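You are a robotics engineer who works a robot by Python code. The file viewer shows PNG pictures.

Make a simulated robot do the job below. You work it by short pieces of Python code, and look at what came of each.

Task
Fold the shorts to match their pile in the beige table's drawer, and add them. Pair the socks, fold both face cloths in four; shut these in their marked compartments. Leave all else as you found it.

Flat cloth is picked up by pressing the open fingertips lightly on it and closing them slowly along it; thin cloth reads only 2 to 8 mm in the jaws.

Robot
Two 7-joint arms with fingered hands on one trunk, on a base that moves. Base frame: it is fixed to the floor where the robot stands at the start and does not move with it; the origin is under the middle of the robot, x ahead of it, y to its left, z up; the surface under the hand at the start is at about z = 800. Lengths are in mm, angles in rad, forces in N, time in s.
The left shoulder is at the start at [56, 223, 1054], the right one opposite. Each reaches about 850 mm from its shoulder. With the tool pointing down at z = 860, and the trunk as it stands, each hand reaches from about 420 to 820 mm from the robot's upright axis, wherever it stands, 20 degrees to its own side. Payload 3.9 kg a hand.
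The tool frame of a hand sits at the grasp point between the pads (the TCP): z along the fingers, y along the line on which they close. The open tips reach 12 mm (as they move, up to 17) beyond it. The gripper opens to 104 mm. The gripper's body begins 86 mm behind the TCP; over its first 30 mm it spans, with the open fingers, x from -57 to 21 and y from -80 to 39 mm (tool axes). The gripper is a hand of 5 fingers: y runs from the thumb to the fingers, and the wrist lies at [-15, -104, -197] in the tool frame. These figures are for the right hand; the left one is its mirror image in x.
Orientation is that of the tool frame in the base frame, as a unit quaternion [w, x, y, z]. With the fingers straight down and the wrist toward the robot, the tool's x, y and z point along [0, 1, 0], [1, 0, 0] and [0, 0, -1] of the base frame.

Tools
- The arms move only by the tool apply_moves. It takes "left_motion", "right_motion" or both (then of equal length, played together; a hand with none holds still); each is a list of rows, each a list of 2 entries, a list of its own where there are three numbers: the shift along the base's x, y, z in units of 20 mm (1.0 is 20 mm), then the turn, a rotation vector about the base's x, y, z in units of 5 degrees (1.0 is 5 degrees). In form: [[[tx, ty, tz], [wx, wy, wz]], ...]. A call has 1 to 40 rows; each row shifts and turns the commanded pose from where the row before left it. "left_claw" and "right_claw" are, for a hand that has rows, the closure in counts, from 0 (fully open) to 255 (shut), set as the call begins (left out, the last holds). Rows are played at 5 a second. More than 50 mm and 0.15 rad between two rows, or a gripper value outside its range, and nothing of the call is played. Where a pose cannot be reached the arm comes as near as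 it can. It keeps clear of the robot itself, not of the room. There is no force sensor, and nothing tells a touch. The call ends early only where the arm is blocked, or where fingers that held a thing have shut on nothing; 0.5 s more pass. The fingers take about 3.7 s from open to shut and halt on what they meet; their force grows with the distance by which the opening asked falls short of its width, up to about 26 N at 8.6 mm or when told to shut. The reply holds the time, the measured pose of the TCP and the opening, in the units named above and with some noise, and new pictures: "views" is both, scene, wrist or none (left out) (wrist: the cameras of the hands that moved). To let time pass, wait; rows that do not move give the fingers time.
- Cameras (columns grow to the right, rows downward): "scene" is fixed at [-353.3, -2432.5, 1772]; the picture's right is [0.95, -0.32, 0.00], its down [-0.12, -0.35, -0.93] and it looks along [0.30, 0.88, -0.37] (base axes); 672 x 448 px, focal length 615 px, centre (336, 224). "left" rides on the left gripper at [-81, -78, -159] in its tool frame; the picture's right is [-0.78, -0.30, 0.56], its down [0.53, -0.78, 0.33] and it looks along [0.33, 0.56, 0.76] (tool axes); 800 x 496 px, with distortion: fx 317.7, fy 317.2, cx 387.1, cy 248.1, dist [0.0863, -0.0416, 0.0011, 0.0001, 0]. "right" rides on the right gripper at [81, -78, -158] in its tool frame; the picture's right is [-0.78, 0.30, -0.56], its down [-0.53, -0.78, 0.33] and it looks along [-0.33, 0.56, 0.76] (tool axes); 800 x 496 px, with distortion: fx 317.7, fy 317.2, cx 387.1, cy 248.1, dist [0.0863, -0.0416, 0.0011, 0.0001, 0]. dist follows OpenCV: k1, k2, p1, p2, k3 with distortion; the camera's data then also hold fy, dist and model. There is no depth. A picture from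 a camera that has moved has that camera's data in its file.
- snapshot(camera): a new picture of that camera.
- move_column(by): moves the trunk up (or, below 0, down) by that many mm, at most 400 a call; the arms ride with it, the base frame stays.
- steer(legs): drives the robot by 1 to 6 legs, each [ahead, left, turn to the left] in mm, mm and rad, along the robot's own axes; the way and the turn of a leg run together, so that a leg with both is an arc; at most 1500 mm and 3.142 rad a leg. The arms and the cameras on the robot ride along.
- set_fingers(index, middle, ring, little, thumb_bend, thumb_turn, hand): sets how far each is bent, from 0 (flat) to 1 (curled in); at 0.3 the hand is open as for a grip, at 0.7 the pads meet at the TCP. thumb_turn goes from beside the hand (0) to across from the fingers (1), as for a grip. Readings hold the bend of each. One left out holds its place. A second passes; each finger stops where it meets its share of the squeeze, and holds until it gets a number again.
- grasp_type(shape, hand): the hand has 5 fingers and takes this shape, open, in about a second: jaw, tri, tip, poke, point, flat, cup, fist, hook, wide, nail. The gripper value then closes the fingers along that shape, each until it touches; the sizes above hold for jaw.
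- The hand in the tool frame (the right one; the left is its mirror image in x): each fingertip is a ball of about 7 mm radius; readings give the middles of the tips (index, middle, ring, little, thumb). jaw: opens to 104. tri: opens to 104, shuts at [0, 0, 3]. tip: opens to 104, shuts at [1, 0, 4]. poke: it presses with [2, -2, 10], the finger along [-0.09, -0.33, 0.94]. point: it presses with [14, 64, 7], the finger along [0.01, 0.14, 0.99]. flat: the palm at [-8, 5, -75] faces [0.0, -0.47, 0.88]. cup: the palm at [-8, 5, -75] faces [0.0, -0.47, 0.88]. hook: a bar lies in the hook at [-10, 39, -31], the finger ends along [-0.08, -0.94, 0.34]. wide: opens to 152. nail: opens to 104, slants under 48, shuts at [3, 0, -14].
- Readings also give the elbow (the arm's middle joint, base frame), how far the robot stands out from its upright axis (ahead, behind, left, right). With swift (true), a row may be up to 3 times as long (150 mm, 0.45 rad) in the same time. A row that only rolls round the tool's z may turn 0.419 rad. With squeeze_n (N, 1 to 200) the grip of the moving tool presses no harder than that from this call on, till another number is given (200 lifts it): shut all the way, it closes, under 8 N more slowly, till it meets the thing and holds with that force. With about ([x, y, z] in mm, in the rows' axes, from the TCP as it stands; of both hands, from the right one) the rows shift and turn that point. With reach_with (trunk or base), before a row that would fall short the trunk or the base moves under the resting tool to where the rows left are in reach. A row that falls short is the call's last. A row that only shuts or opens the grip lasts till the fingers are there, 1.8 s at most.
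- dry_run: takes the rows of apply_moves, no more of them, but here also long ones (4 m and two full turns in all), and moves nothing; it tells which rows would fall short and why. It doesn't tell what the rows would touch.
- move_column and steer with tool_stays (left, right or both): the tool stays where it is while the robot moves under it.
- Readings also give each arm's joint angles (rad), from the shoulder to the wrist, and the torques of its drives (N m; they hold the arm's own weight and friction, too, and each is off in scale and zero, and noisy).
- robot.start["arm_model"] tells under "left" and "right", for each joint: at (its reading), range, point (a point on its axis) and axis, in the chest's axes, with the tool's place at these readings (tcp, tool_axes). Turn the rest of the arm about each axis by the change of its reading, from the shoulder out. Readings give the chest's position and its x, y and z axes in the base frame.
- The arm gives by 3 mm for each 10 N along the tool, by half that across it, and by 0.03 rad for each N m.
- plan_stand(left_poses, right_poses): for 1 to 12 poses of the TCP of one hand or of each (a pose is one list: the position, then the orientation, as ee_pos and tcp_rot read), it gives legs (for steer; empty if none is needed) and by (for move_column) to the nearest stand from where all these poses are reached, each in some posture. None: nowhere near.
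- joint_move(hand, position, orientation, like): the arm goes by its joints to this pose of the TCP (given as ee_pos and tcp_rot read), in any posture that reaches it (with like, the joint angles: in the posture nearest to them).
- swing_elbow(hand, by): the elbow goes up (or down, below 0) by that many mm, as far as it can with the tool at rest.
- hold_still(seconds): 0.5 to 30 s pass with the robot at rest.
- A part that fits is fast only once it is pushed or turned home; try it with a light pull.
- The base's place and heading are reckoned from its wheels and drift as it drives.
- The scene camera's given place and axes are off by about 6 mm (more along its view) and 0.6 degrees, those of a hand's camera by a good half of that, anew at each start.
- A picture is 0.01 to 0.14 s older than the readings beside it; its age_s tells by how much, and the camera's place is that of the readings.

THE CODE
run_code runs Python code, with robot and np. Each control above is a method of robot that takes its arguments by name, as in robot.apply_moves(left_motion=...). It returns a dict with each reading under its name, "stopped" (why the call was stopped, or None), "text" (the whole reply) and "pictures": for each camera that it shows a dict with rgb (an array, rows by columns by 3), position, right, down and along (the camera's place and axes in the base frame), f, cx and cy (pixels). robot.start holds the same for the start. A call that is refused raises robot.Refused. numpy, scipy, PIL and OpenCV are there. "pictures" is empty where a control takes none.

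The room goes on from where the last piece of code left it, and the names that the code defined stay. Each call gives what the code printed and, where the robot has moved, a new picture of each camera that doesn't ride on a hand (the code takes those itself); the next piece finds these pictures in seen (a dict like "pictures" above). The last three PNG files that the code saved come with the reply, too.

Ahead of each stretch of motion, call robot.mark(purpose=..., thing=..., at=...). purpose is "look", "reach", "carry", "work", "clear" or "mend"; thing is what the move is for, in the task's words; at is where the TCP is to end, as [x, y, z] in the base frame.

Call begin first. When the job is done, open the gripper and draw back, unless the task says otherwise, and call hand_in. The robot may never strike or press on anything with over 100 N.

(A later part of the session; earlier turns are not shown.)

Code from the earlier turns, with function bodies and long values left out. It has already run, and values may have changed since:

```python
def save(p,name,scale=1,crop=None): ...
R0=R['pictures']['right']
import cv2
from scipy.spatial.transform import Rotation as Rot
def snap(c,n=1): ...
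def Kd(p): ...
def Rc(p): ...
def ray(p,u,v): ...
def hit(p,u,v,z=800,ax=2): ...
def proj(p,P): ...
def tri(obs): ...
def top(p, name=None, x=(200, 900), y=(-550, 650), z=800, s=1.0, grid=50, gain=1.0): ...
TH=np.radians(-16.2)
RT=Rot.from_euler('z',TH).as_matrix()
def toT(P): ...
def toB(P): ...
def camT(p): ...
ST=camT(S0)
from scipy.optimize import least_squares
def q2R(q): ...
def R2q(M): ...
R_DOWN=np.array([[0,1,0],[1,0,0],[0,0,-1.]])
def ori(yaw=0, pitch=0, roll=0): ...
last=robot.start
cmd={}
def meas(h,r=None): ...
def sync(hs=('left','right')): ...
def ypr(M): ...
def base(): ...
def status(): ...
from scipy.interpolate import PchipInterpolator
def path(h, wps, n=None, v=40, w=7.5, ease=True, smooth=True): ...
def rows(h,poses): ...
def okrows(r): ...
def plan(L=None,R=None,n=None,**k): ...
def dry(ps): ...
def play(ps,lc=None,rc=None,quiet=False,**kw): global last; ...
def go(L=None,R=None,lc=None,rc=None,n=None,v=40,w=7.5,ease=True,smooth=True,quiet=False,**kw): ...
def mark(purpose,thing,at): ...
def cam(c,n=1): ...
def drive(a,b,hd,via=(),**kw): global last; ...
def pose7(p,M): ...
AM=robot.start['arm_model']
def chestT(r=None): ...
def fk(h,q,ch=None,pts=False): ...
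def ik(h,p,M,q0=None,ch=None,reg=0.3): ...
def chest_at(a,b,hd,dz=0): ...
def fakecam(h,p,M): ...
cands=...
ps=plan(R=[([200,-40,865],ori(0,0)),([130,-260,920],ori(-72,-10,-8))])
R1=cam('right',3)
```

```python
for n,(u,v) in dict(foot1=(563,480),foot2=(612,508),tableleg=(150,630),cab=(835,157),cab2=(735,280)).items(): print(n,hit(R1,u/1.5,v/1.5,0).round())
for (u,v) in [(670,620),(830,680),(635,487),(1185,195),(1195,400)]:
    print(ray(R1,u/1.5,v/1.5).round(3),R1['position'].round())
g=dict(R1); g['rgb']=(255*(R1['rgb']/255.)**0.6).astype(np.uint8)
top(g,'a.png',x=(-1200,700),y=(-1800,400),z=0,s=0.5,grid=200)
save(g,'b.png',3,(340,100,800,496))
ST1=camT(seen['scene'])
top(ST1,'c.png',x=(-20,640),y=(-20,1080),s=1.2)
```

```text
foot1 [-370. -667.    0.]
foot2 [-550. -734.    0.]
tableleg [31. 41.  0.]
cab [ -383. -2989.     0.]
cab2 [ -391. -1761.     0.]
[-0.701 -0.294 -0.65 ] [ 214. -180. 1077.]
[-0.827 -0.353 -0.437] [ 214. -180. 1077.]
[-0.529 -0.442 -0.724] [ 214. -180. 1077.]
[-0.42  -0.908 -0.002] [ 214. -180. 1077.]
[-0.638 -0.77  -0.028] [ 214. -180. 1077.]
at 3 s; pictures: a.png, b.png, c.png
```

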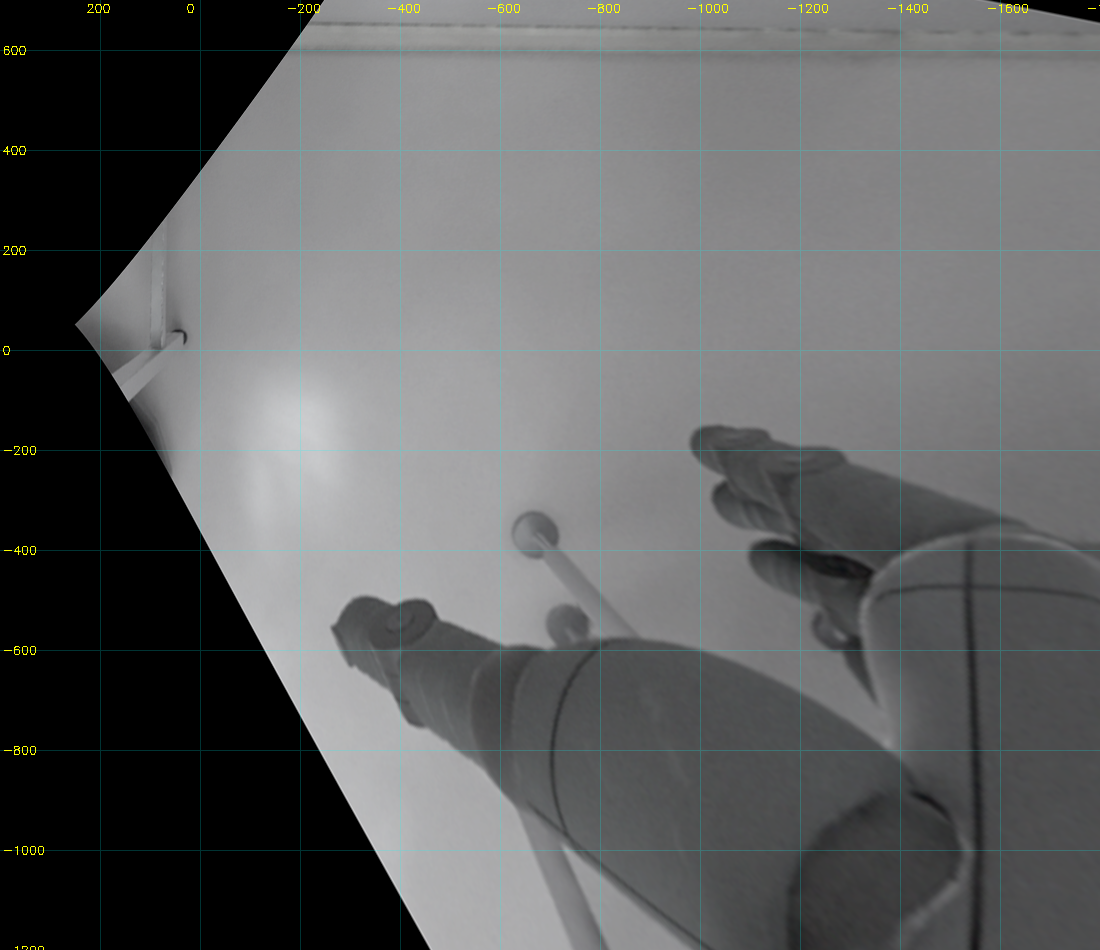

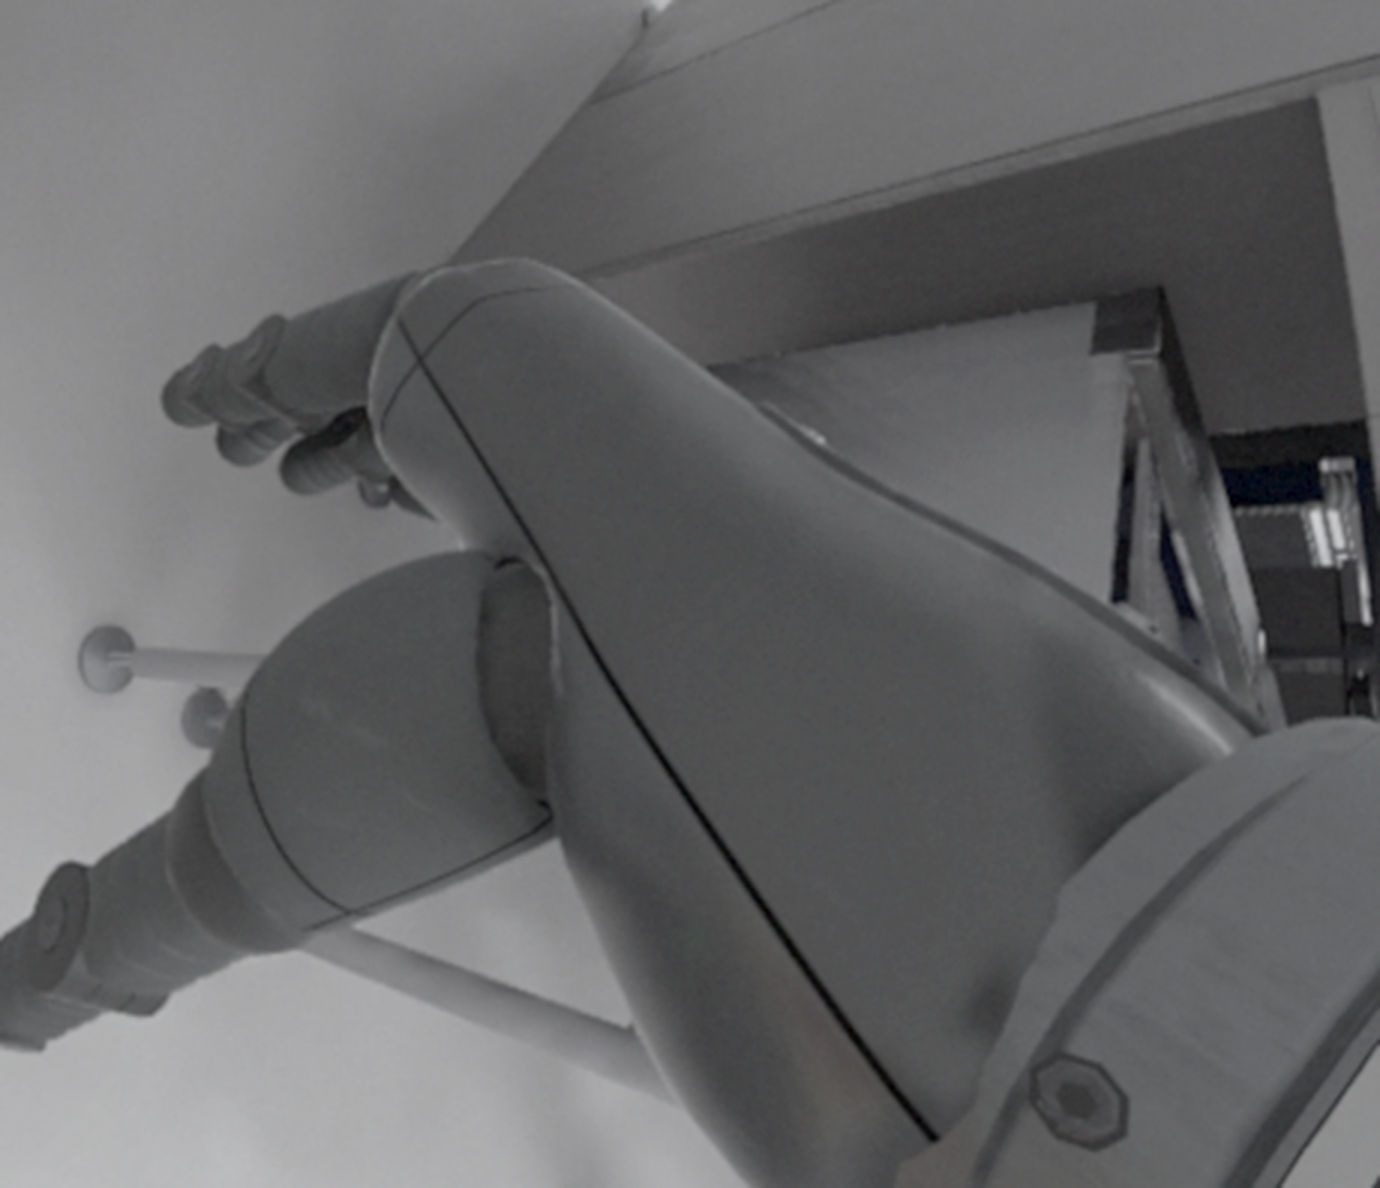

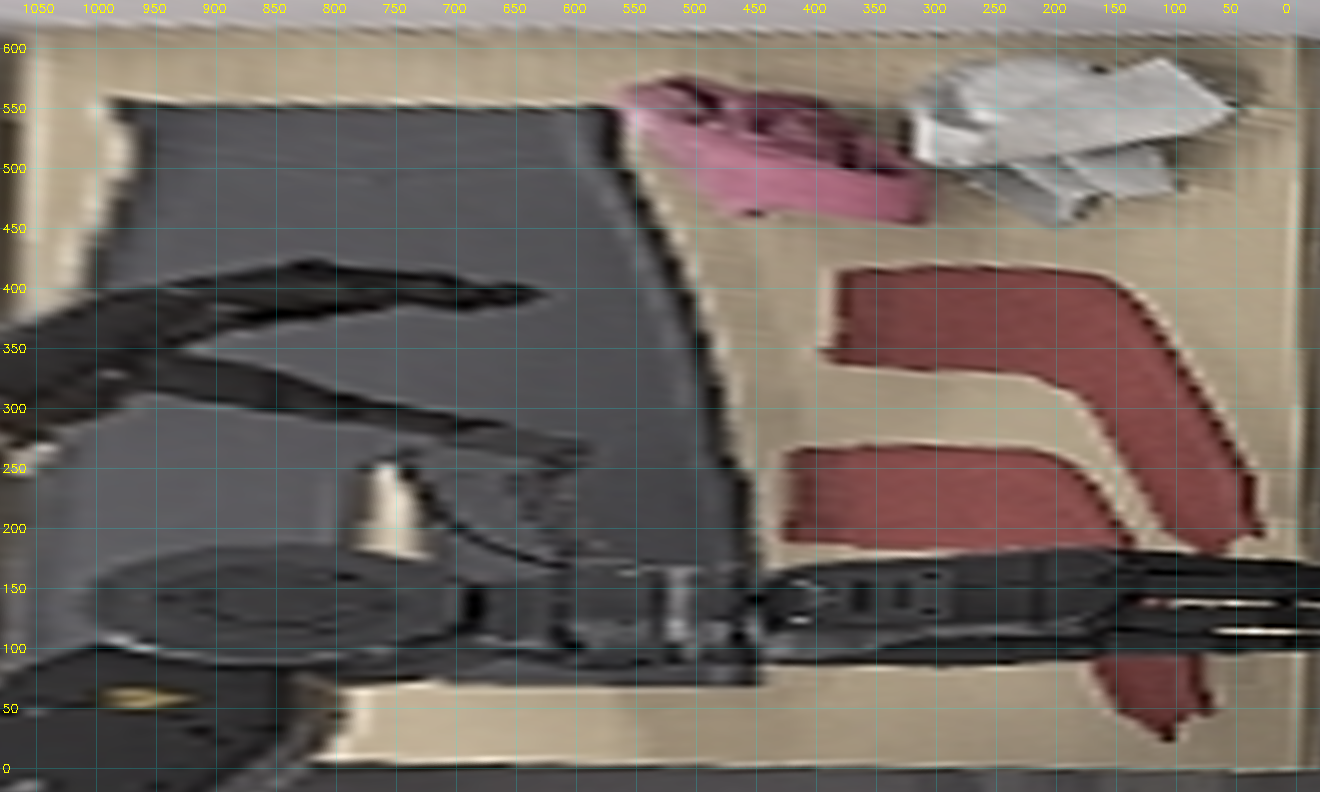

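```python
p,M,J=fk('right',last['right_joint angles'],pts=True); print(J.round(), np.linalg.norm(J[3]-J[1]),np.linalg.norm(J[5]-J[3]))
def ikpath(h,poses,ch=None,q0=None,show=True):
    q=q0
    for p,M in poses:
        q,e=ik(h,np.array(p,float),M,q,ch); J=fk(h,q,ch,True)[2]
        if show: print(np.round(p),ypr(M),'err %.1f'%e,q.round(2),'elb',J[3].round())
    return q
for st in [(-295,-100,0),(-280,-120,10),(-260,-150,16)]:
    print(st); ch=chest_at(*st)
    ikpath('right',[([200,-300,900],ori(-30,0)),([230,-200,850],ori(30,15)),([270,-100,760],ori(90,30)),([270,-22,680],ori(90,35)),([270,-220,680],ori(90,35)),([270,-420,680],ori(90,35))],ch)
```

```text
[[-146.  164. 1055.]
 [-126.   97. 1055.]
 [-141.   22. 1116.]
 [-156. -162. 1255.]
 [ -64. -181. 1223.]
 [ 121. -188. 1134.]
 [ 122. -214. 1085.]] 328.22839975111805 303.0304598620844
(-295, -100, 0)
[ 200 -300  900] [-30.  -0.   0.] err 0.0 [-0.8   2.45  0.99  2.1   1.25 -1.38  1.91] elb [ -18. -521. 1196.]
[ 230 -200  850] [30. 15.  0.] err 0.0 [-1.    2.38  0.92  2.1   0.62 -0.62  1.43] elb [  -7. -538. 1143.]
[ 270 -100  760] [90. 30.  0.] err 88.5 [-1.12  2.54  0.75  1.67  0.56  0.45  0.85] elb [  30. -500. 1119.]
[270 -22 680] [90. 35.  0.] err 181.6 [-1.12  2.54  0.71  1.82  0.98  0.33  0.41] elb [  30. -500. 1119.]
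[ 270 -220  680] [90. 35.  0.] err 96.4 [-1.12  2.54  0.43  1.55  0.78  0.71  0.56] elb [  28. -504. 1115.]
[ 270 -420  680] [90. 35.  0.] err 89.6 [-1.12  2.54  0.03  1.22  0.84  1.17  0.53] elb [  25. -510. 1112.]
(-280, -120, 10)
[ 200 -300  900] [-30.  -0.   0.] err 0.0 [-0.53  2.37  0.69  2.28  1.31 -1.33  2.08] elb [  16. -517. 1234.]
[ 230 -200  850] [30. 15.  0.] err 0.0 [-0.82  2.23  0.7   2.29  0.48 -0.73  1.62] elb [  38. -545. 1160.]
[ 270 -100  760] [90. 30.  0.] err 32.0 [-1.12  2.54  0.59  1.6   0.76  0.58  0.72] elb [ 109. -459. 1117.]
[270 -22 680] [90. 35.  0.] err 128.4 [-1.12  2.54  0.6   1.78  1.16  0.4   0.29] elb [ 109. -459. 1117.]
[ 270 -220  680] [90. 35.  0.] err 56.2 [-1.12  2.54  0.2   1.53  1.    0.9   0.42] elb [ 107. -465. 1113.]
[ 270 -420  680] [90. 35.  0.] err 61.0 [-1.12  2.31  0.    1.25  0.77  1.23  0.5 ] elb [  69. -533. 1098.]
(-260, -150, 16)
[ 200 -300  900] [-30.  -0.   0.] err 0.0 [-0.32  2.51  0.47  2.4   1.4  -1.19  2.26] elb [  41. -489. 1287.]
[ 230 -200  850] [30. 15.  0.] err 0.0 [-0.72  2.23  0.59  2.42  0.41 -0.86  1.79] elb [  90. -545. 1175.]
[ 270 -100  760] [90. 30.  0.] err 6.5 [-1.12  2.54  0.5   1.63  0.96  0.63  0.57] elb [ 162. -448. 1116.]
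[270 -22 680] [90. 35.  0.] err 107.0 [-1.12  2.54  0.55  1.79  1.33  0.43  0.17] elb [ 162. -447. 1117.]
[ 270 -220  680] [90. 35.  0.] err 38.4 [-1.12  2.54  0.09  1.59  1.15  0.98  0.29] elb [ 161. -455. 1112.]
[ 270 -420  680] [90. 35.  0.] err 39.0 [-1.12  2.16  0.    1.31  0.73  1.25  0.46] elb [ 104. -561. 1088.]
at 3 s; pictures: none, as the robot has not moved
```

```python
rng=np.random.default_rng(0)
def ikall(h,p,M,ch=None,n=12,show=True):
    rg=np.array(AM[h]['range']); out=[]
    for i in range(n):
        q,e=ik(h,np.array(p,float),M,rng.uniform(rg[:,0],rg[:,1])*0.7+0.3*rg.mean(1),ch,0.05)
        out.append((e,q))
    out.sort(key=lambda x:x[0])
    if show:
        for e,q in out[:6]: print('  %.1f'%e,q.round(2),fk(h,q,ch,True)[2][3].round())
    return out
ch=chest_at(-290,-110,5)
for p,M in [([200,-300,900],ori(-30,0)),([270,-22,680],ori(90,35)),([270,-400,680],ori(90,35))]:
    print(p); ikall('right',p,M,ch)
```

```text
[200, -300, 900]
  0.0 [ 1.55  0.86 -1.21  2.18  0.94 -1.97  1.69] [  29. -545. 1021.]
  0.0 [ 1.59  0.87 -1.26  2.18 -2.18  1.95 -1.43] [  28. -547. 1030.]
  0.0 [-0.63  2.43  0.79  2.18 -1.84  1.31 -1.14] [  -5. -513. 1226.]
  0.0 [ 1.57  0.87 -1.23  2.18 -2.19  1.96 -1.44] [  29. -546. 1026.]
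  0.0 [-0.59  2.47  0.74  2.18  1.32 -1.26  2.02] [  -8. -505. 1238.]
  0.0 [ 1.59  0.87 -1.26  2.18  0.96 -1.95  1.71] [  28. -547. 1030.]
[270, -22, 680]
  0.0 [ 1.22  0.34 -1.53  0.94 -0.39  0.78  1.33] [  67. -394.  901.]
  0.0 [ 1.01  0.28 -1.04  0.94  2.17 -0.92 -1.58] [  38. -381.  852.]
  0.0 [ 1.08  0.31 -1.2   0.94 -0.79  0.86  1.51] [  48. -388.  867.]
  0.0 [ 0.83  0.08 -0.43  0.94  1.56 -1.2  -1.48] [   2. -327.  809.]
  0.0 [ 0.81  0.03 -0.31  0.94  1.45 -1.26 -1.48] [  -3. -312.  805.]
  0.0 [ 0.91  0.2  -0.75  0.94  1.87 -1.05 -1.5 ] [  20. -360.  828.]
[270, -400, 680]
  0.0 [ 1.17  0.61 -1.17  0.2  -0.61  1.77  1.03] [  39. -478.  912.]
  0.0 [ 1.27  0.6  -2.2   0.2  -2.79 -1.75 -2.21] [  45. -477.  920.]
  0.0 [ 1.12  0.58 -0.64  0.2   2.04 -1.8  -2.08] [  38. -475.  907.]
  0.0 [ 1.17  0.61 -1.19  0.2  -0.59  1.76  1.03] [  40. -478.  912.]
  0.0 [ 1.13  0.58 -0.67  0.2  -1.07  1.8   1.06] [  38. -475.  907.]
  0.0 [1.3  0.46 2.5  0.2  1.9  1.88 0.87] [  52. -463.  919.]
at 3 s; pictures: none, as the robot has not moved
```

```python
mark('reach','drawer handle',[210,-630,920])
drive(-275,-160,4,via=[(-315,60,9)],tool_stays='left')
R2=cam('right'); L2=cam('left'); save(L2,'l.png',1.2)
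```

```text
t 15.6 stopped stopped in leg 2: the robot was blocked (the scanner: something stands in an arm's way); the commanded pose is now the measured one base [-284.7 -107.2    3.5] trunk [-179.0, 213.0]
left [320.1 382.7 893.9] [15.6 -0.1 -0.2] err [0. 0. 0.] w 103.7 jaw elb [ -76.  393. 1008.] q [ 1.42  1.   -0.94  1.3   1.05 -1.28  0.42]
right [ -40.6 -733.8  920.4] [-84.3  -9.9  -8.1] err [0. 0. 0.] w 103.7 jaw elb [-298. -577. 1255.] q [ 0.68  2.37 -0.96  1.95  1.61 -1.14  1.42]
time: 15.6
left_ee_pos: [564.2, -73.8, 893.9]
left_tcp_rot: [0.001, 0.711, 0.703, -0.002]
left_width: 103.7
left_shape: jaw
left_bend: [0.3, 0.3, 0.3, 0.3, 0.3, 0.97]
left_fingertips: [[-5.6, 57.7, 2.8], [11.3, 58.2, 3.8], [28.8, 60.3, 0.0], [43.5, 57.2, -19.6], [0.4, -58.8, 1.8]]
left_joint angles: [1.424, 0.997, -0.944, 1.299, 1.051, -1.276, 0.415]
left_joint torques: [21.33, 4.62, 8.13, 3.36, -0.21, 0.26, 0.35]
left_elbow: [187.0, 46.0, 1008.0]
right_ee_pos: [-93.7, -1045.3, 920.4]
right_tcp_
at 16 s; pictures: scene, l.png
```

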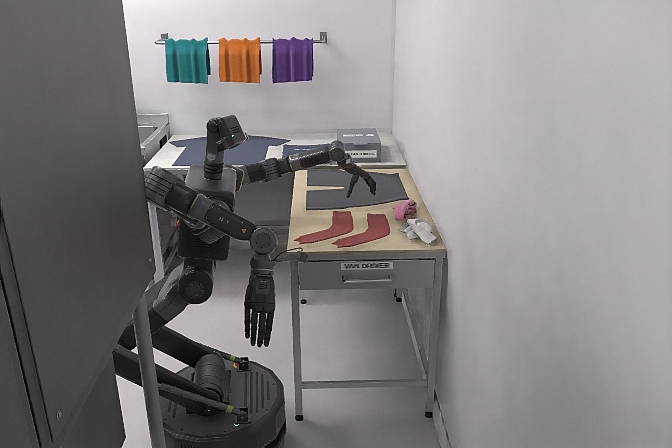

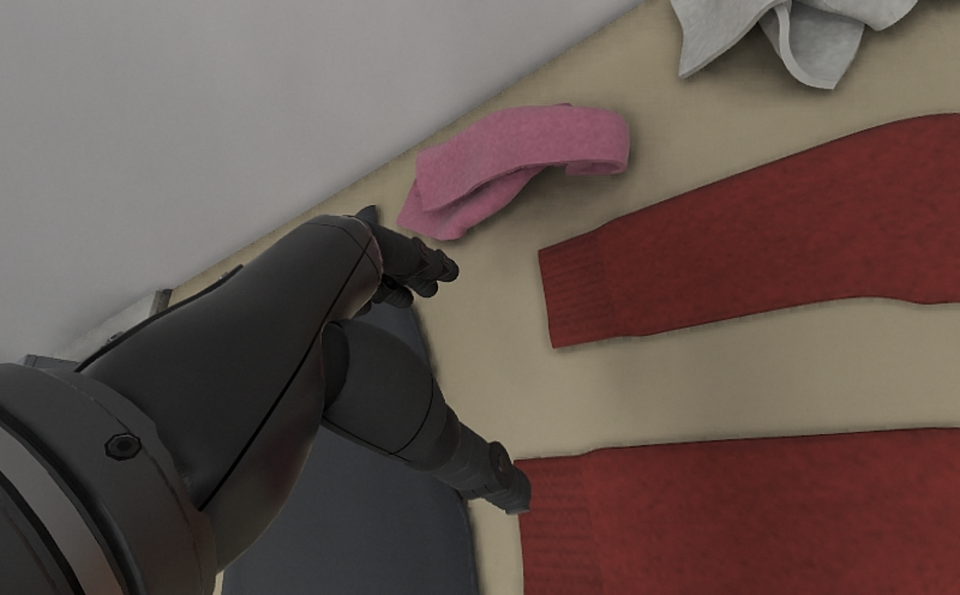

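```python
pre=(np.array([255,-130,745.]),ori(90,35))
qn,e=ik('right',*pre,q0=[1.2,0.34,-1.4,0.94,-0.39,0.78,1.33]); print(qn.round(2),e)
q0=np.array(last['right_joint angles'])
for t in np.linspace(0,1,9):
    p,M,J=fk('right',q0+(qn-q0)*t,pts=True); print(round(t,2),p.round(),ypr(M),'elb',J[3].round(),'wr',J[5].round(),'cam',(p+M@[81,-78,-158]).round())
ikpath('right',[([255,b,680],ori(90,35)) for b in (-22,-200,-300,-350,-400)],q0=qn)
print(proj(fakecam('right',*pre),[[215,-22,680],[399,-22,680],[300,-22,680]]))
```

```text
[ 1.23  0.67 -1.41  1.29 -0.52  0.84  1.5 ] 0.0001358850491612231
0.0 [ -42. -732.  923.] [-84.3  -9.7  -8. ] elb [-298. -575. 1255.] wr [ -34. -662. 1135.] cam [  56. -672. 1079.]
0.12 [  47. -756.  877.] [-70.6  -3.8   3.2] elb [-279. -616. 1201.] wr [  -8. -679. 1080.] cam [  92. -669. 1044.]
0.25 [ 141. -741.  841.] [-53.8   3.8  12.5] elb [-249. -643. 1143.] wr [  27. -679. 1023.] cam [ 126. -642. 1007.]
0.38 [ 229. -684.  814.] [-33.5  13.2  19. ] elb [-209. -655. 1088.] wr [  69. -661.  968.] cam [ 154. -596.  969.]
0.5 [ 300. -590.  797.] [-10.   23.7  21.8] elb [-163. -652. 1037.] wr [ 116. -624.  920.] cam [ 172. -534.  933.]
0.62 [ 339. -469.  787.] [15.2 33.3 20.3] elb [-111. -634.  994.] wr [ 164. -570.  883.] cam [ 180. -466.  899.]
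0.75 [ 341. -339.  779.] [40.6 39.5 14.8] elb [ -59. -601.  961.] wr [ 208. -501.  858.] cam [ 180. -398.  869.]
0.88 [ 308. -220.  766.] [65.4 40.4  7.1] elb [  -9. -556.  940.] wr [ 245. -419.  846.] cam [ 176. -337.  845.]
1.0 [ 255. -130.  745.] [90. 35.  0.] elb [  35. -501.  930.] wr [ 270. -329.  847.] cam [ 174. -285.  830.]
[255 -22 680] [90. 35.  0.] err 0.0 [ 1.17  0.36 -1.47  1.04 -0.51  0.74  1.4 ] elb [  58. -408.  891.]
[ 255 -200  680] [90. 35.  0.] err 0.0 [ 1.16  0.7  -1.46  1.08 -0.38  1.01  1.24] elb [  21. -509.  914.]
[ 255 -300  680] [90. 35.  0.] err 0.0 [ 1.15  0.79 -1.45  0.92 -0.35  1.25  1.16] elb [   5. -534.  924.]
[ 255 -350  680] [90. 35.  0.] err 0.0 [ 1.15  0.8  -1.44  0.77 -0.34  1.4   1.11] elb [   3. -537.  925.]
[ 255 -400  680] [90. 35.  0.] err 0.0 [ 1.16  0.76 -1.45  0.53 -0.33  1.59  1.05] elb [  12. -526.  923.]
[[298.50477145 261.5878571 ]
 [442.77748867 348.04454661]
 [371.87687659 305.17018508]]
at 16 s; pictures: none, as the robot has not moved
```

```python
ps=plan(R=[([170,-520,890],ori(-30,10)),([260,-300,820],ori(40,25)),pre])
print(len(ps['right']))
dry(ps)
q=np.array(last['right_joint angles'])
for p,M in ps['right'][::2]:
    q,e=ik('right',p,M,q,reg=3); print(p.round(),ypr(M),round(e,1),q.round(2),fk('right',q,pts=True)[2][3].round())
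```

```text
26
every row is in reach
right fingertips at the last pose, as now bent (base frame): [[366.0, -499.0, 777.0], [383.0, -502.0, 776.0], [399.0, -509.0, 780.0], [410.0, -526.0, 794.0], [345.0, -593.0, 710.0]]
[ -22. -718.  919.] [-80.7  -8.8  -7. ] 0.0 [ 0.66  2.35 -0.92  1.99  1.57 -1.12  1.45] [-293. -579. 1253.]
[  42. -663.  913.] [-67.4  -4.5  -3.5] 0.0 [ 0.62  2.26 -0.75  2.13  1.4  -1.1   1.55] [-271. -593. 1241.]
[  99. -609.  906.] [-53.9   0.4  -1.1] 0.0 [ 0.53  2.14 -0.58  2.21  1.21 -1.1   1.62] [-241. -613. 1218.]
[ 145. -558.  897.] [-40.3   5.8   0. ] 0.0 [ 0.41  2.   -0.4   2.27  1.01 -1.12  1.63] [-208. -630. 1185.]
[ 177. -508.  887.] [-26.4  10.7   0.4] 0.1 [ 0.25  1.87 -0.23  2.31  0.82 -1.1   1.56] [-182. -642. 1148.]
[ 204. -461.  876.] [-12.   13.7   1.8] 0.1 [-0.    1.83 -0.03  2.3   0.7  -0.92  1.5 ] [-160. -642. 1136.]
[ 228. -417.  862.] [ 2.5 16.9  2.4] 0.0 [-0.29  1.89  0.15  2.24  0.54 -0.68  1.52] [-131. -634. 1142.]
[ 247. -373.  847.] [17.  20.2  2.1] 0.0 [-0.55  1.93  0.34  2.16  0.34 -0.45  1.56] [-100. -626. 1136.]
[ 258. -328.  830.] [31.4 23.3  1. ] 0.1 [-0.84  1.96  0.58  2.06  0.13 -0.25  1.58] [ -73. -618. 1115.]
[ 260. -281.  813.] [45.8 26.1  0.5] 1.1 [-1.12  2.01  0.84  1.95 -0.25 -0.04  1.79] [ -46. -608. 1086.]
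[ 260. -232.  793.] [60.3 29.   1.1] 0.6 [-1.12  2.23  0.69  1.78  0.89  0.32  0.64] [   7. -566. 1101.]
[ 258. -183.  770.] [74.8 32.   0.9] 2.7 [-1.12  2.54  0.48  1.59  1.01  0.69  0.58] [  65. -489. 1117.]
[ 256. -139.  749.] [87.5 34.5  0.2] 48.6 [-1.12  2.54  0.56  1.63  0.83  0.63  0.62] [  65. -488. 1118.]
at 16 s; pictures: scene
```

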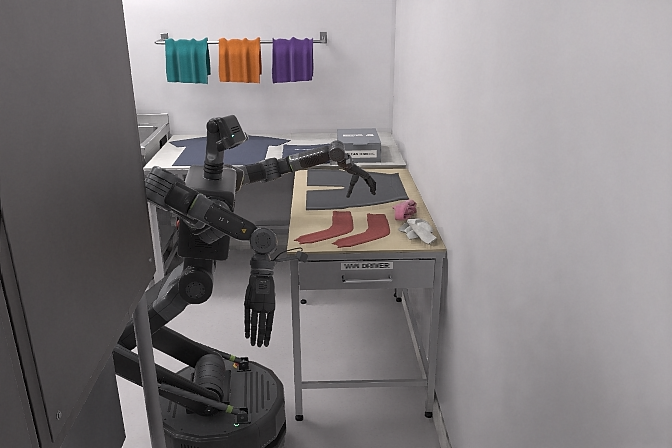

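```python
mark('reach','drawer handle',pre[0])
go(R=[([90,-590,910],ori(-62,-2,-3)),([210,-480,880],ori(-25,12))],rc=150)
q0=np.array(last['right_joint angles'])
for t in np.linspace(0,1,7):
    p,M,J=fk('right',q0+(qn-q0)*t,pts=True); print(round(t,2),p.round(),ypr(M),'elb',J[3].round(),'wr',J[5].round())
```

```text
t 19.1 stopped None base [-284.7 -107.2    3.5] trunk [-179.0, 213.0]
left [320.6 383.3 893.3] [15.6 -0.2 -0.2] err [ 0.5  0.6 -0.6] w 103.7 jaw elb [ -76.  393. 1008.] q [ 1.43  1.   -0.94  1.3   1.05 -1.28  0.42]
right [ 209.9 -480.1  881. ] [-25.   11.9  -0.1] err [-0.1 -0.1  1. ] w 42.9 jaw elb [-126. -613. 1195.] q [-0.17  2.06  0.08  2.26  0.78 -1.02  1.78]
0.0 [ 209. -479.  883.] [-25.   12.   -0.2] elb [-125. -611. 1196.] wr [  73. -431. 1054.]
0.17 [ 256. -515.  886.] [-19.5  19.5  13. ] elb [-165. -643. 1134.] wr [  85. -506. 1030.]
0.33 [ 288. -513.  864.] [-7.3 27.6 21. ] elb [-174. -654. 1059.] wr [  98. -548.  976.]
0.5 [ 314. -454.  828.] [11.4 36.1 23.5] elb [-149. -643.  988.] wr [ 127. -545.  912.]
0.67 [ 323. -344.  796.] [35.2 42.8 19.8] elb [ -97. -611.  937.] wr [ 173. -498.  860.]
0.83 [ 301. -220.  770.] [61.7 43.9 10.6] elb [ -31. -563.  916.] wr [ 224. -420.  836.]
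1.0 [ 256. -130.  744.] [90.  35.   0.1] elb [  36. -500.  929.] wr [ 271. -328.  845.]
at 19 s; pictures: scene
```

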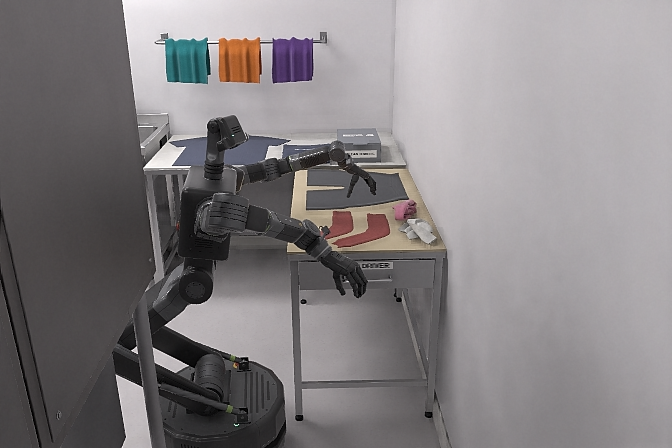

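```python
def jmove(h,p,M,like=None):
    global last
    P=pose7(p,M); a=dict(hand=h,position=P[:3],orientation=P[3:])
    if like is not None: a['like']=[float(x) for x in like]
    last=robot.joint_move(**a); sync([h]); status()
R2=cam('right')
jmove('right',*pre,like=qn)
R3=cam('right',3); save(R3,'r.png',1.5)
print(last['right_fingertips'])
```

```text
t 22.5 stopped None base [-284.7 -107.2    3.5] trunk [-179.0, 213.0]
left [320.5 383.9 893. ] [15.6 -0.2 -0.3] err [ 0.4  1.2 -0.9] w 103.7 jaw elb [ -77.  393. 1008.] q [ 1.42  1.   -0.94  1.31  1.05 -1.28  0.42]
right [ 254.7 -130.   745.2] [90.2 34.7  0.3] err [0. 0. 0.] w 42.9 jaw elb [  35. -505.  931.] q [ 1.24  0.68 -1.42  1.31 -0.53  0.83  1.52]
[[6.7, 29.1, 4.0], [-10.5, 29.2, 4.4], [-27.2, 29.4, 0.0], [-42.2, 31.2, -11.7], [-0.2, -29.7, 3.0]]
at 22 s; pictures: scene, r.png
```

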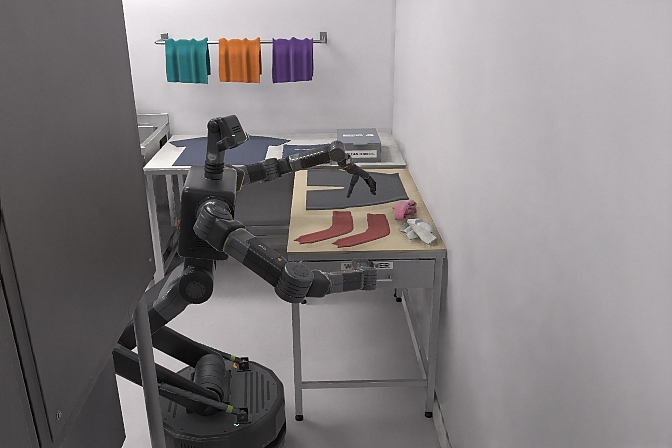

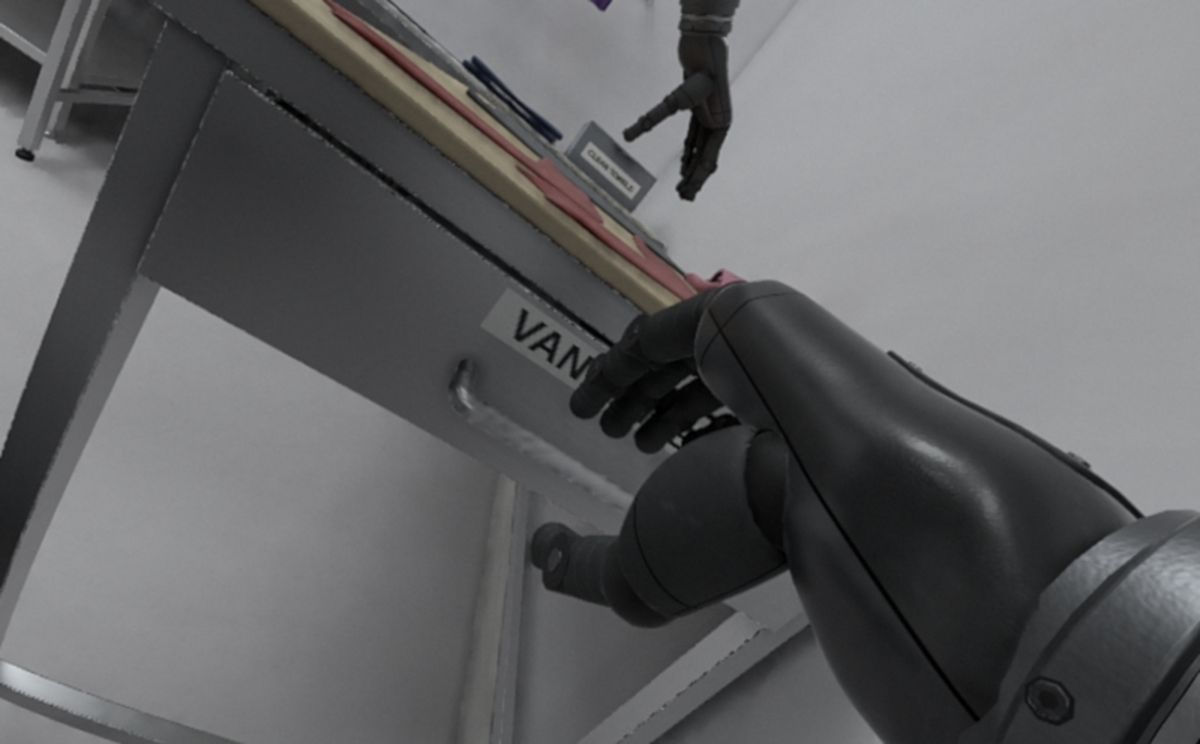

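```python
for n,(u,v) in dict(tl=(226,70),bl=(137,272),post=(466,366),lab=(509,289),lab2=(481,326)).items(): print(n,hit(R3,u/1.5,v/1.5,12,1).round(1),tri([(R3,u/1.5,v/1.5),(ST,*dict(tl=(280+132/7,230+222/7),bl=(300,230+418/7),post=(342.9,276.4),lab=(280+426/7,230+229/7),lab2=(280+426/7,230+281/7))[n])]))
for (u,v) in [(462,402),(530,448),(625,502)]: print(hit(R3,u/1.5,v/1.5,680).round(1))
mark('reach','drawer handle',[275,-22,680])
go(R=[([275,-62,718],ori(90,35))])
R4=cam('right',3); save(R4,'r.png',3,(60,20,480,400)); save(R3,'r3.png',3,(60,20,480,400))
```

```text
tl [ 40.   12.  754.9] (array([ 4.44844504e+01, -8.68173349e-02,  7.56553213e+02]), [array([-2.3,  0.9]), array([ 0.2, -0.4])])
bl [ 40.1  12.  627.8] (array([ 45.22488529,   0.93861166, 634.3203324 ]), [array([-0.3,  1.1]), array([-0.1, -0.2])])
post [219.1  12.  685.7] (array([210.45576525, -46.59163795, 713.28264225]), [array([-0.6,  1.3]), array([-0. , -0.3])])
lab [211.3  12.  747.6] (array([205.2047315 , -25.23355122, 758.79969115]), [array([-1. , -1.6]), array([0.4, 0.2])])
lab2 [211.1  12.  716.1] (array([202.69464952, -53.53209618, 741.82648947]), [array([-0.1, -0.4]), array([0.1, 0.1])])
[225.4 -22.2 680. ]
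[277.5 -28.8 680. ]
[360.1 -26.3 680. ]
t 23.9 stopped None base [-284.7 -107.2    3.5] trunk [-179.0, 213.0]
left [320.6 383.9 893.1] [15.6 -0.2 -0.3] err [ 0.5  1.2 -0.8] w 103.7 jaw elb [ -77.  393. 1008.] q [ 1.42  1.   -0.94  1.31  1.05 -1.28  0.42]
right [275.2 -61.7 718. ] [90.  35.2 -0.1] err [ 0.2  0.3 -0. ] w 42.9 jaw elb [  60. -440.  910.] q [ 1.23  0.46 -1.42  1.1  -0.54  0.8   1.48]
at 24 s; pictures: scene, r.png, r3.png
```

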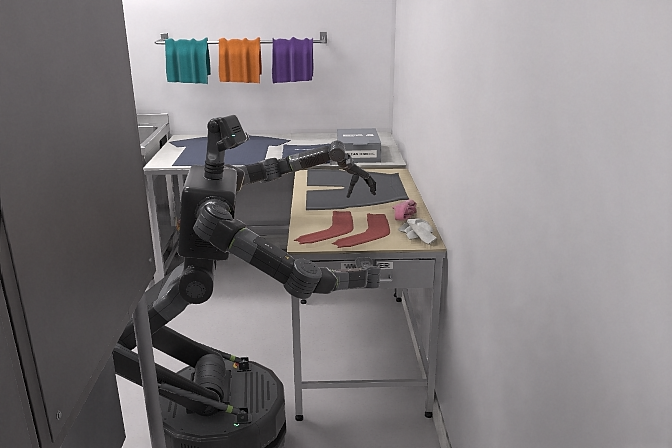

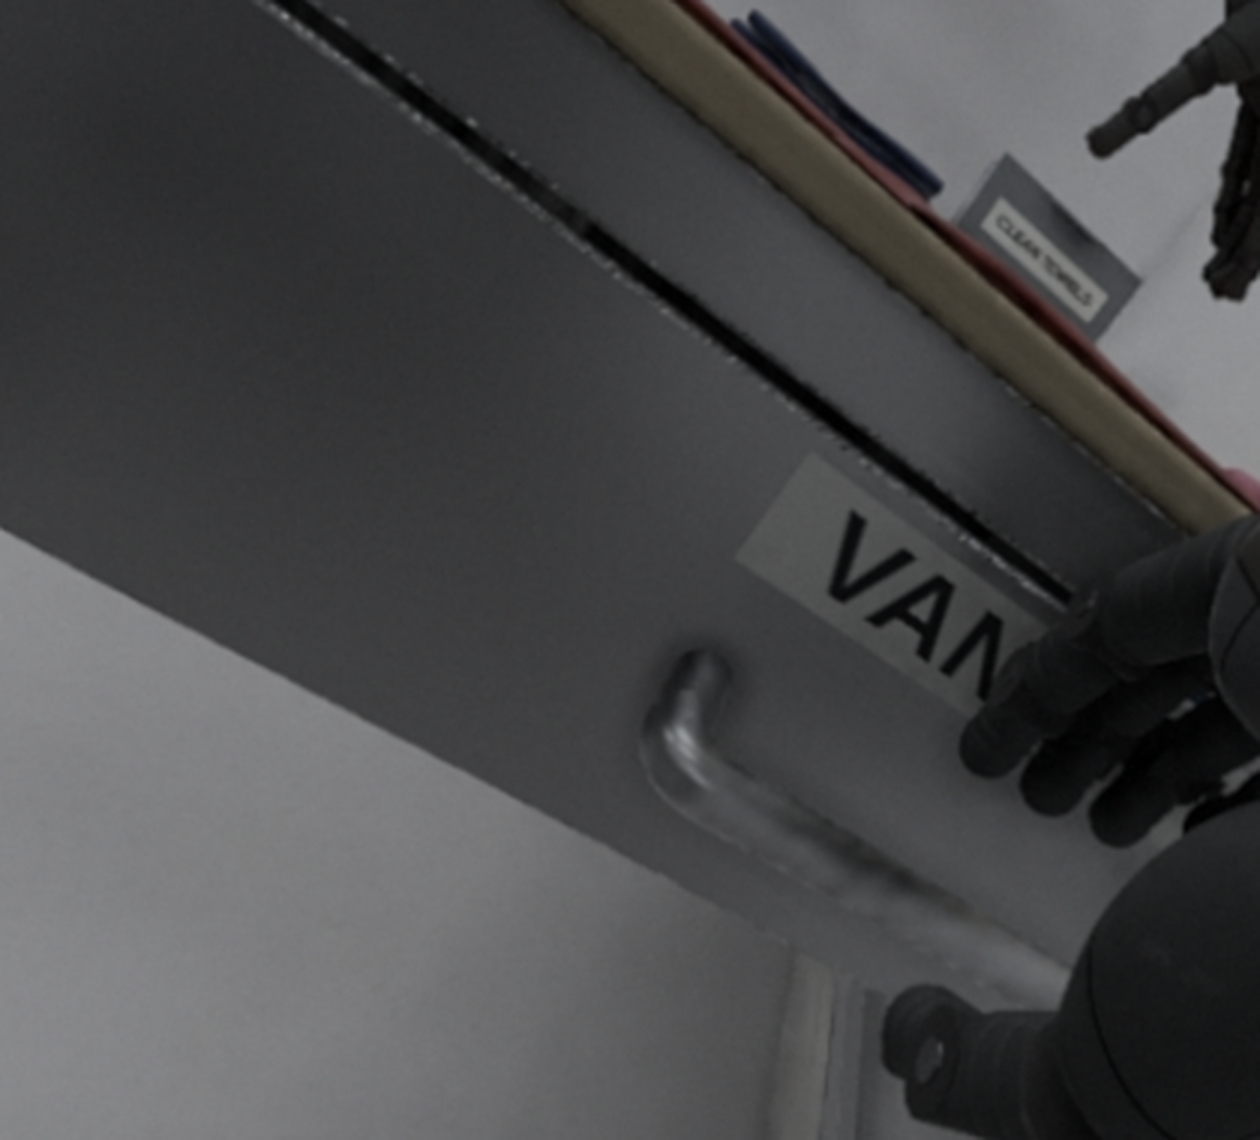

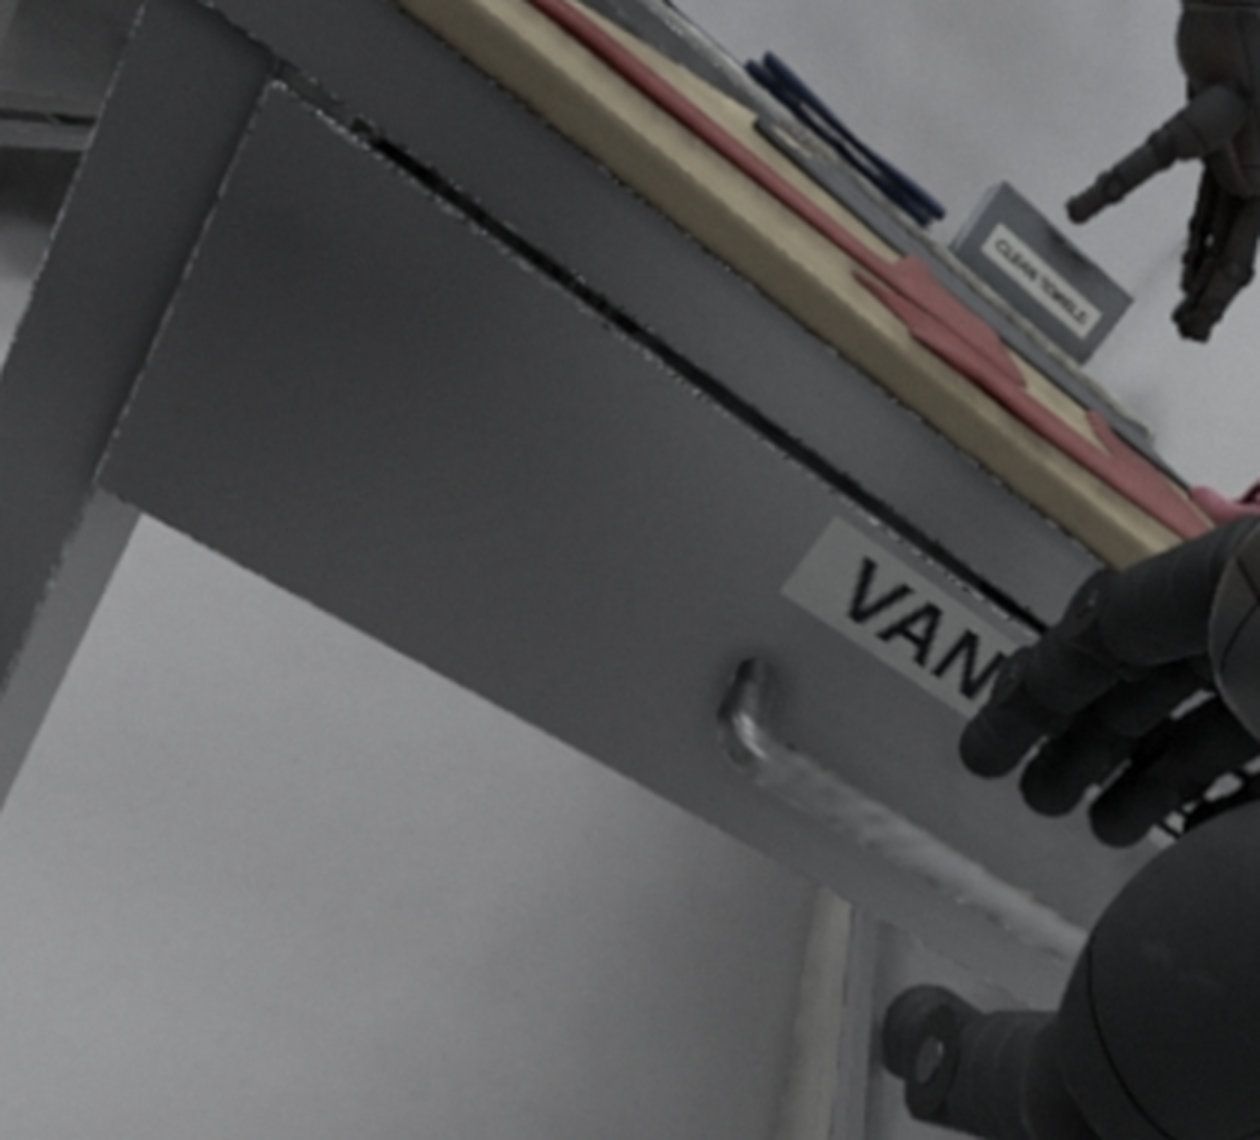

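```python
f=lambda u,v:(60+u/3,20+v/3)
for n,(a,b) in dict(lab=((836,516),(812,452)),lab2=((781,591),(735,555)),V=((851,619),(836,597)),post=((752,675),(704,670)),box=((1005,183),(1007,153))).items():
    print(n,tri([(R3,*f(*a)),(R4,*f(*b))]), hit(R3,*f(*a),0,1).round(1),hit(R4,*f(*b),0,1).round(1))
for z in (684,690,696):
    print(z,[hit(R4,*f(*x),z).round(1) for x in [(675,760),(850,865),(1050,985)]],[hit(R3,*f(*x),z).round(1) for x in [(740,738),(900,845),(1070,950)]])
for x in [(690,0),(1000,285),(1200,470)]: print(hit(R4,*f(*x),-5,1).round(1))
for x in [(455,0),(800,280),(1160,545)]: print(hit(R3,*f(*x),-5,1).round(1))
```

```text
lab (array([207.50137248, -13.02218364, 754.97748015]), [array([ 0.2, -0. ]), array([-0.3,  0.1])]) [209.    0.  751.2] [208.5   0.  752.1]
lab2 (array([206.66532275, -20.71373149, 729.04896889]), [array([ 0.1, -0.1]), array([-0.1,  0.1])]) [209.2   0.  720.9] [208.1   0.  721.4]
V (array([231.67290619,  -3.00690395, 727.57767963]), [array([ 0.5, -0.1]), array([-0.6,  0.2])]) [232.    0.  726.1] [232.5   0.  726.9]
post (array([219.79632085,  13.79567413, 684.32489369]), [array([ 0.1, -0.4]), array([-0.1,  0.5])]) [217.9   0.  690.7] [218.1   0.  691.8]
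box (array([ 264.33054941, 1044.77379139,  923.5390674 ]), [array([-0., -0.]), array([0., 0.])]) [193.5   0.  851.6] [205.9   0.  823.7]
684 [array([221.6, -28.9, 684. ]), array([268.8, -30.9, 684. ]), array([331.6, -32.6, 684. ])] [array([222.4, -27.2, 684. ]), array([282.6, -34.1, 684. ]), array([354.5, -36.5, 684. ])]
690 [array([220.2, -38.4, 690. ]), array([265. , -40.3, 690. ]), array([324.6, -42. , 690. ])] [array([220.4, -37.7, 690. ]), array([278.2, -44.3, 690. ]), array([347.2, -46.6, 690. ])]
696 [array([218.8, -47.9, 696. ]), array([261.3, -49.7, 696. ]), array([317.7, -51.3, 696. ])] [array([218.4, -48.2, 696. ]), array([273.8, -54.5, 696. ]), array([339.9, -56.7, 696. ])]
[147.6  -5.  805.3]
[219.2  -5.  804.7]
[279.3  -5.  803.4]
[ 72.4  -5.  799.8]
[164.7  -5.  799.7]
[293.1  -5.  805.4]
at 24 s; pictures: none, as the robot has not moved
```

```python
go(R=[([275,-34,680],ori(90,35))],rc=178,n=6)
R5=cam('right')
def grip(lc=None,rc=None,n=1,**kw):
    ps={}
    if lc is not None: ps['left']=[cmd['left']]*n
    if rc is not None: ps['right']=[cmd['right']]*n
    return play(ps,lc,rc,**kw)
grip(rc=255)
print(last['right_fingertips'],last['right_bend'],last['right_joint torques'])
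R6=cam('right'); save(R5,'r5.png',2,(160,120,480,450)); save(R6,'r6.png',2,(160,120,480,450))
```

```text
t 25.7 stopped None base [-284.7 -107.3    3.5] trunk [-179.0, 213.0]
left [320.7 383.6 893.1] [15.6 -0.2 -0.3] err [ 0.6  0.9 -0.8] w 103.7 jaw elb [ -76.  393. 1008.] q [ 1.42  1.   -0.94  1.31  1.05 -1.28  0.42]
right [275.9 -35.4 679.8] [90.  35.4 -0.1] err [ 0.9 -1.4 -0.2] w 31.2 jaw elb [  60. -403.  889.] q [ 1.17  0.34 -1.41  0.94 -0.53  0.83  1.39]
t 27.4 stopped None base [-284.7 -107.2    3.5] trunk [-179.0, 213.0]
left [321.1 384.2 892.3] [15.6 -0.2 -0.3] err [ 0.9  1.5 -1.6] w 103.7 jaw elb [ -77.  393. 1008.] q [ 1.42  1.   -0.94  1.31  1.05 -1.28  0.42]
right [275.2 -32.4 677.3] [90.2 35.1  0. ] err [ 0.2  1.6 -2.7] w 0.0 jaw elb [  60. -401.  888.] q [ 1.17  0.34 -1.41  0.94 -0.54  0.83  1.39]
[[6.9, 4.5, 4.5], [-10.8, 0.9, 1.0], [-27.4, -0.2, 0.8], [-42.9, 9.3, -12.5], [-0.4, -3.2, 0.9]] [0.7, 0.72, 0.71, 0.69, 0.71, 1.0] [27.05, 1.07, 5.79, 3.02, 0.91, 0.27, 0.12]
at 27 s; pictures: scene, r5.png, r6.png
```

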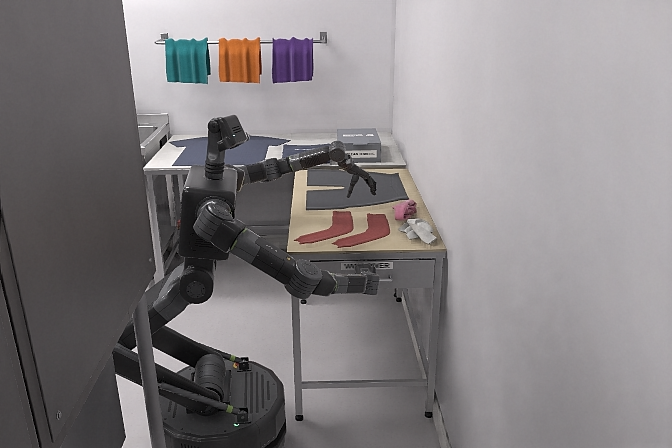

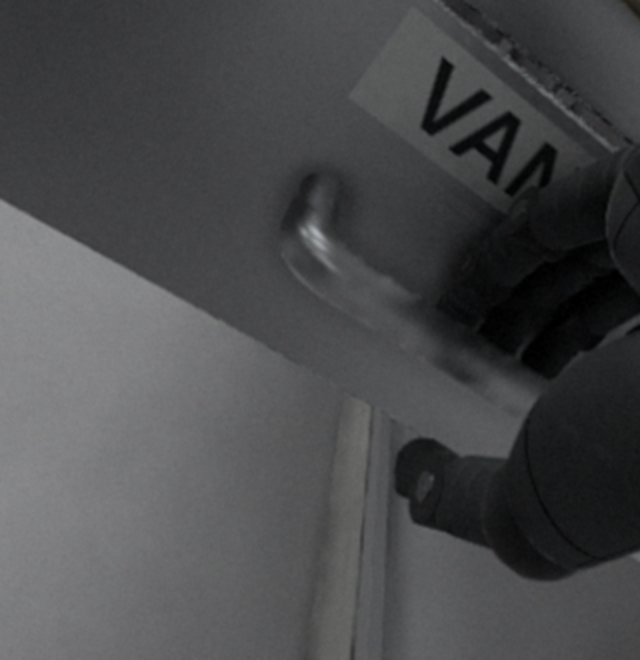

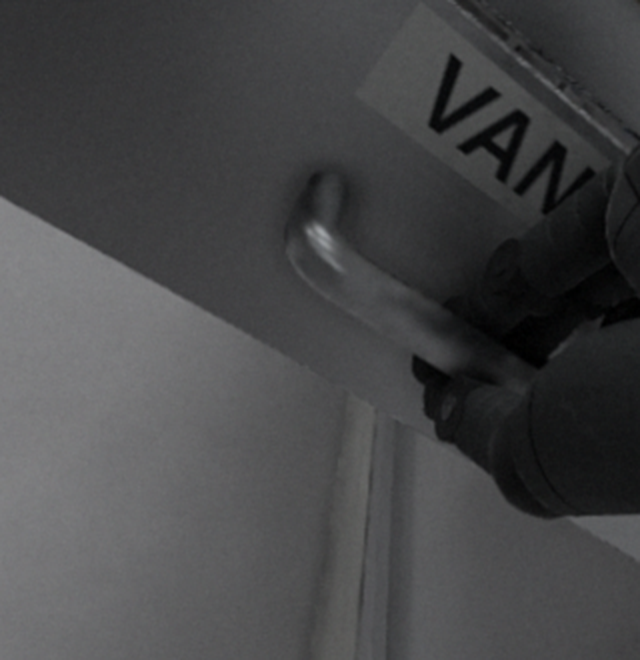

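```python
mark('work','drawer',[275,-314,679])
go(R=[([275,-60,679],None),([275,-314,679],None)],v=20)
print(last['right_fingertips'],last['right_joint torques'])
R7=cam('right',2); save(R7,'r.png',1.5)
S=cam('scene',6); save(S,'s.png',6,(280,230,470,350))
```

```text
t 31.2 stopped None base [-284.7 -107.2    3.5] trunk [-179.0, 213.0]
left [320.6 383.7 892.9] [15.6 -0.2 -0.3] err [ 0.4  1.  -1. ] w 103.7 jaw elb [ -76.  393. 1008.] q [ 1.42  1.   -0.94  1.3   1.05 -1.28  0.42]
right [ 271.6 -311.9  676.3] [90.5 35.2 -0.1] err [-3.4  2.1 -2.7] w 0.0 jaw elb [  14. -517.  909.] q [ 1.12  0.72 -1.31  0.76 -0.46  1.37  1.17]
[[6.1, 5.6, 5.1], [-9.7, 0.0, 0.8], [-27.9, -0.2, -0.8], [-43.3, 7.5, -11.8], [1.1, -2.5, 0.8]] [29.04, 8.61, 6.24, 0.81, 1.49, -1.05, 0.08]
at 31 s; pictures: scene, r.png, s.png
```

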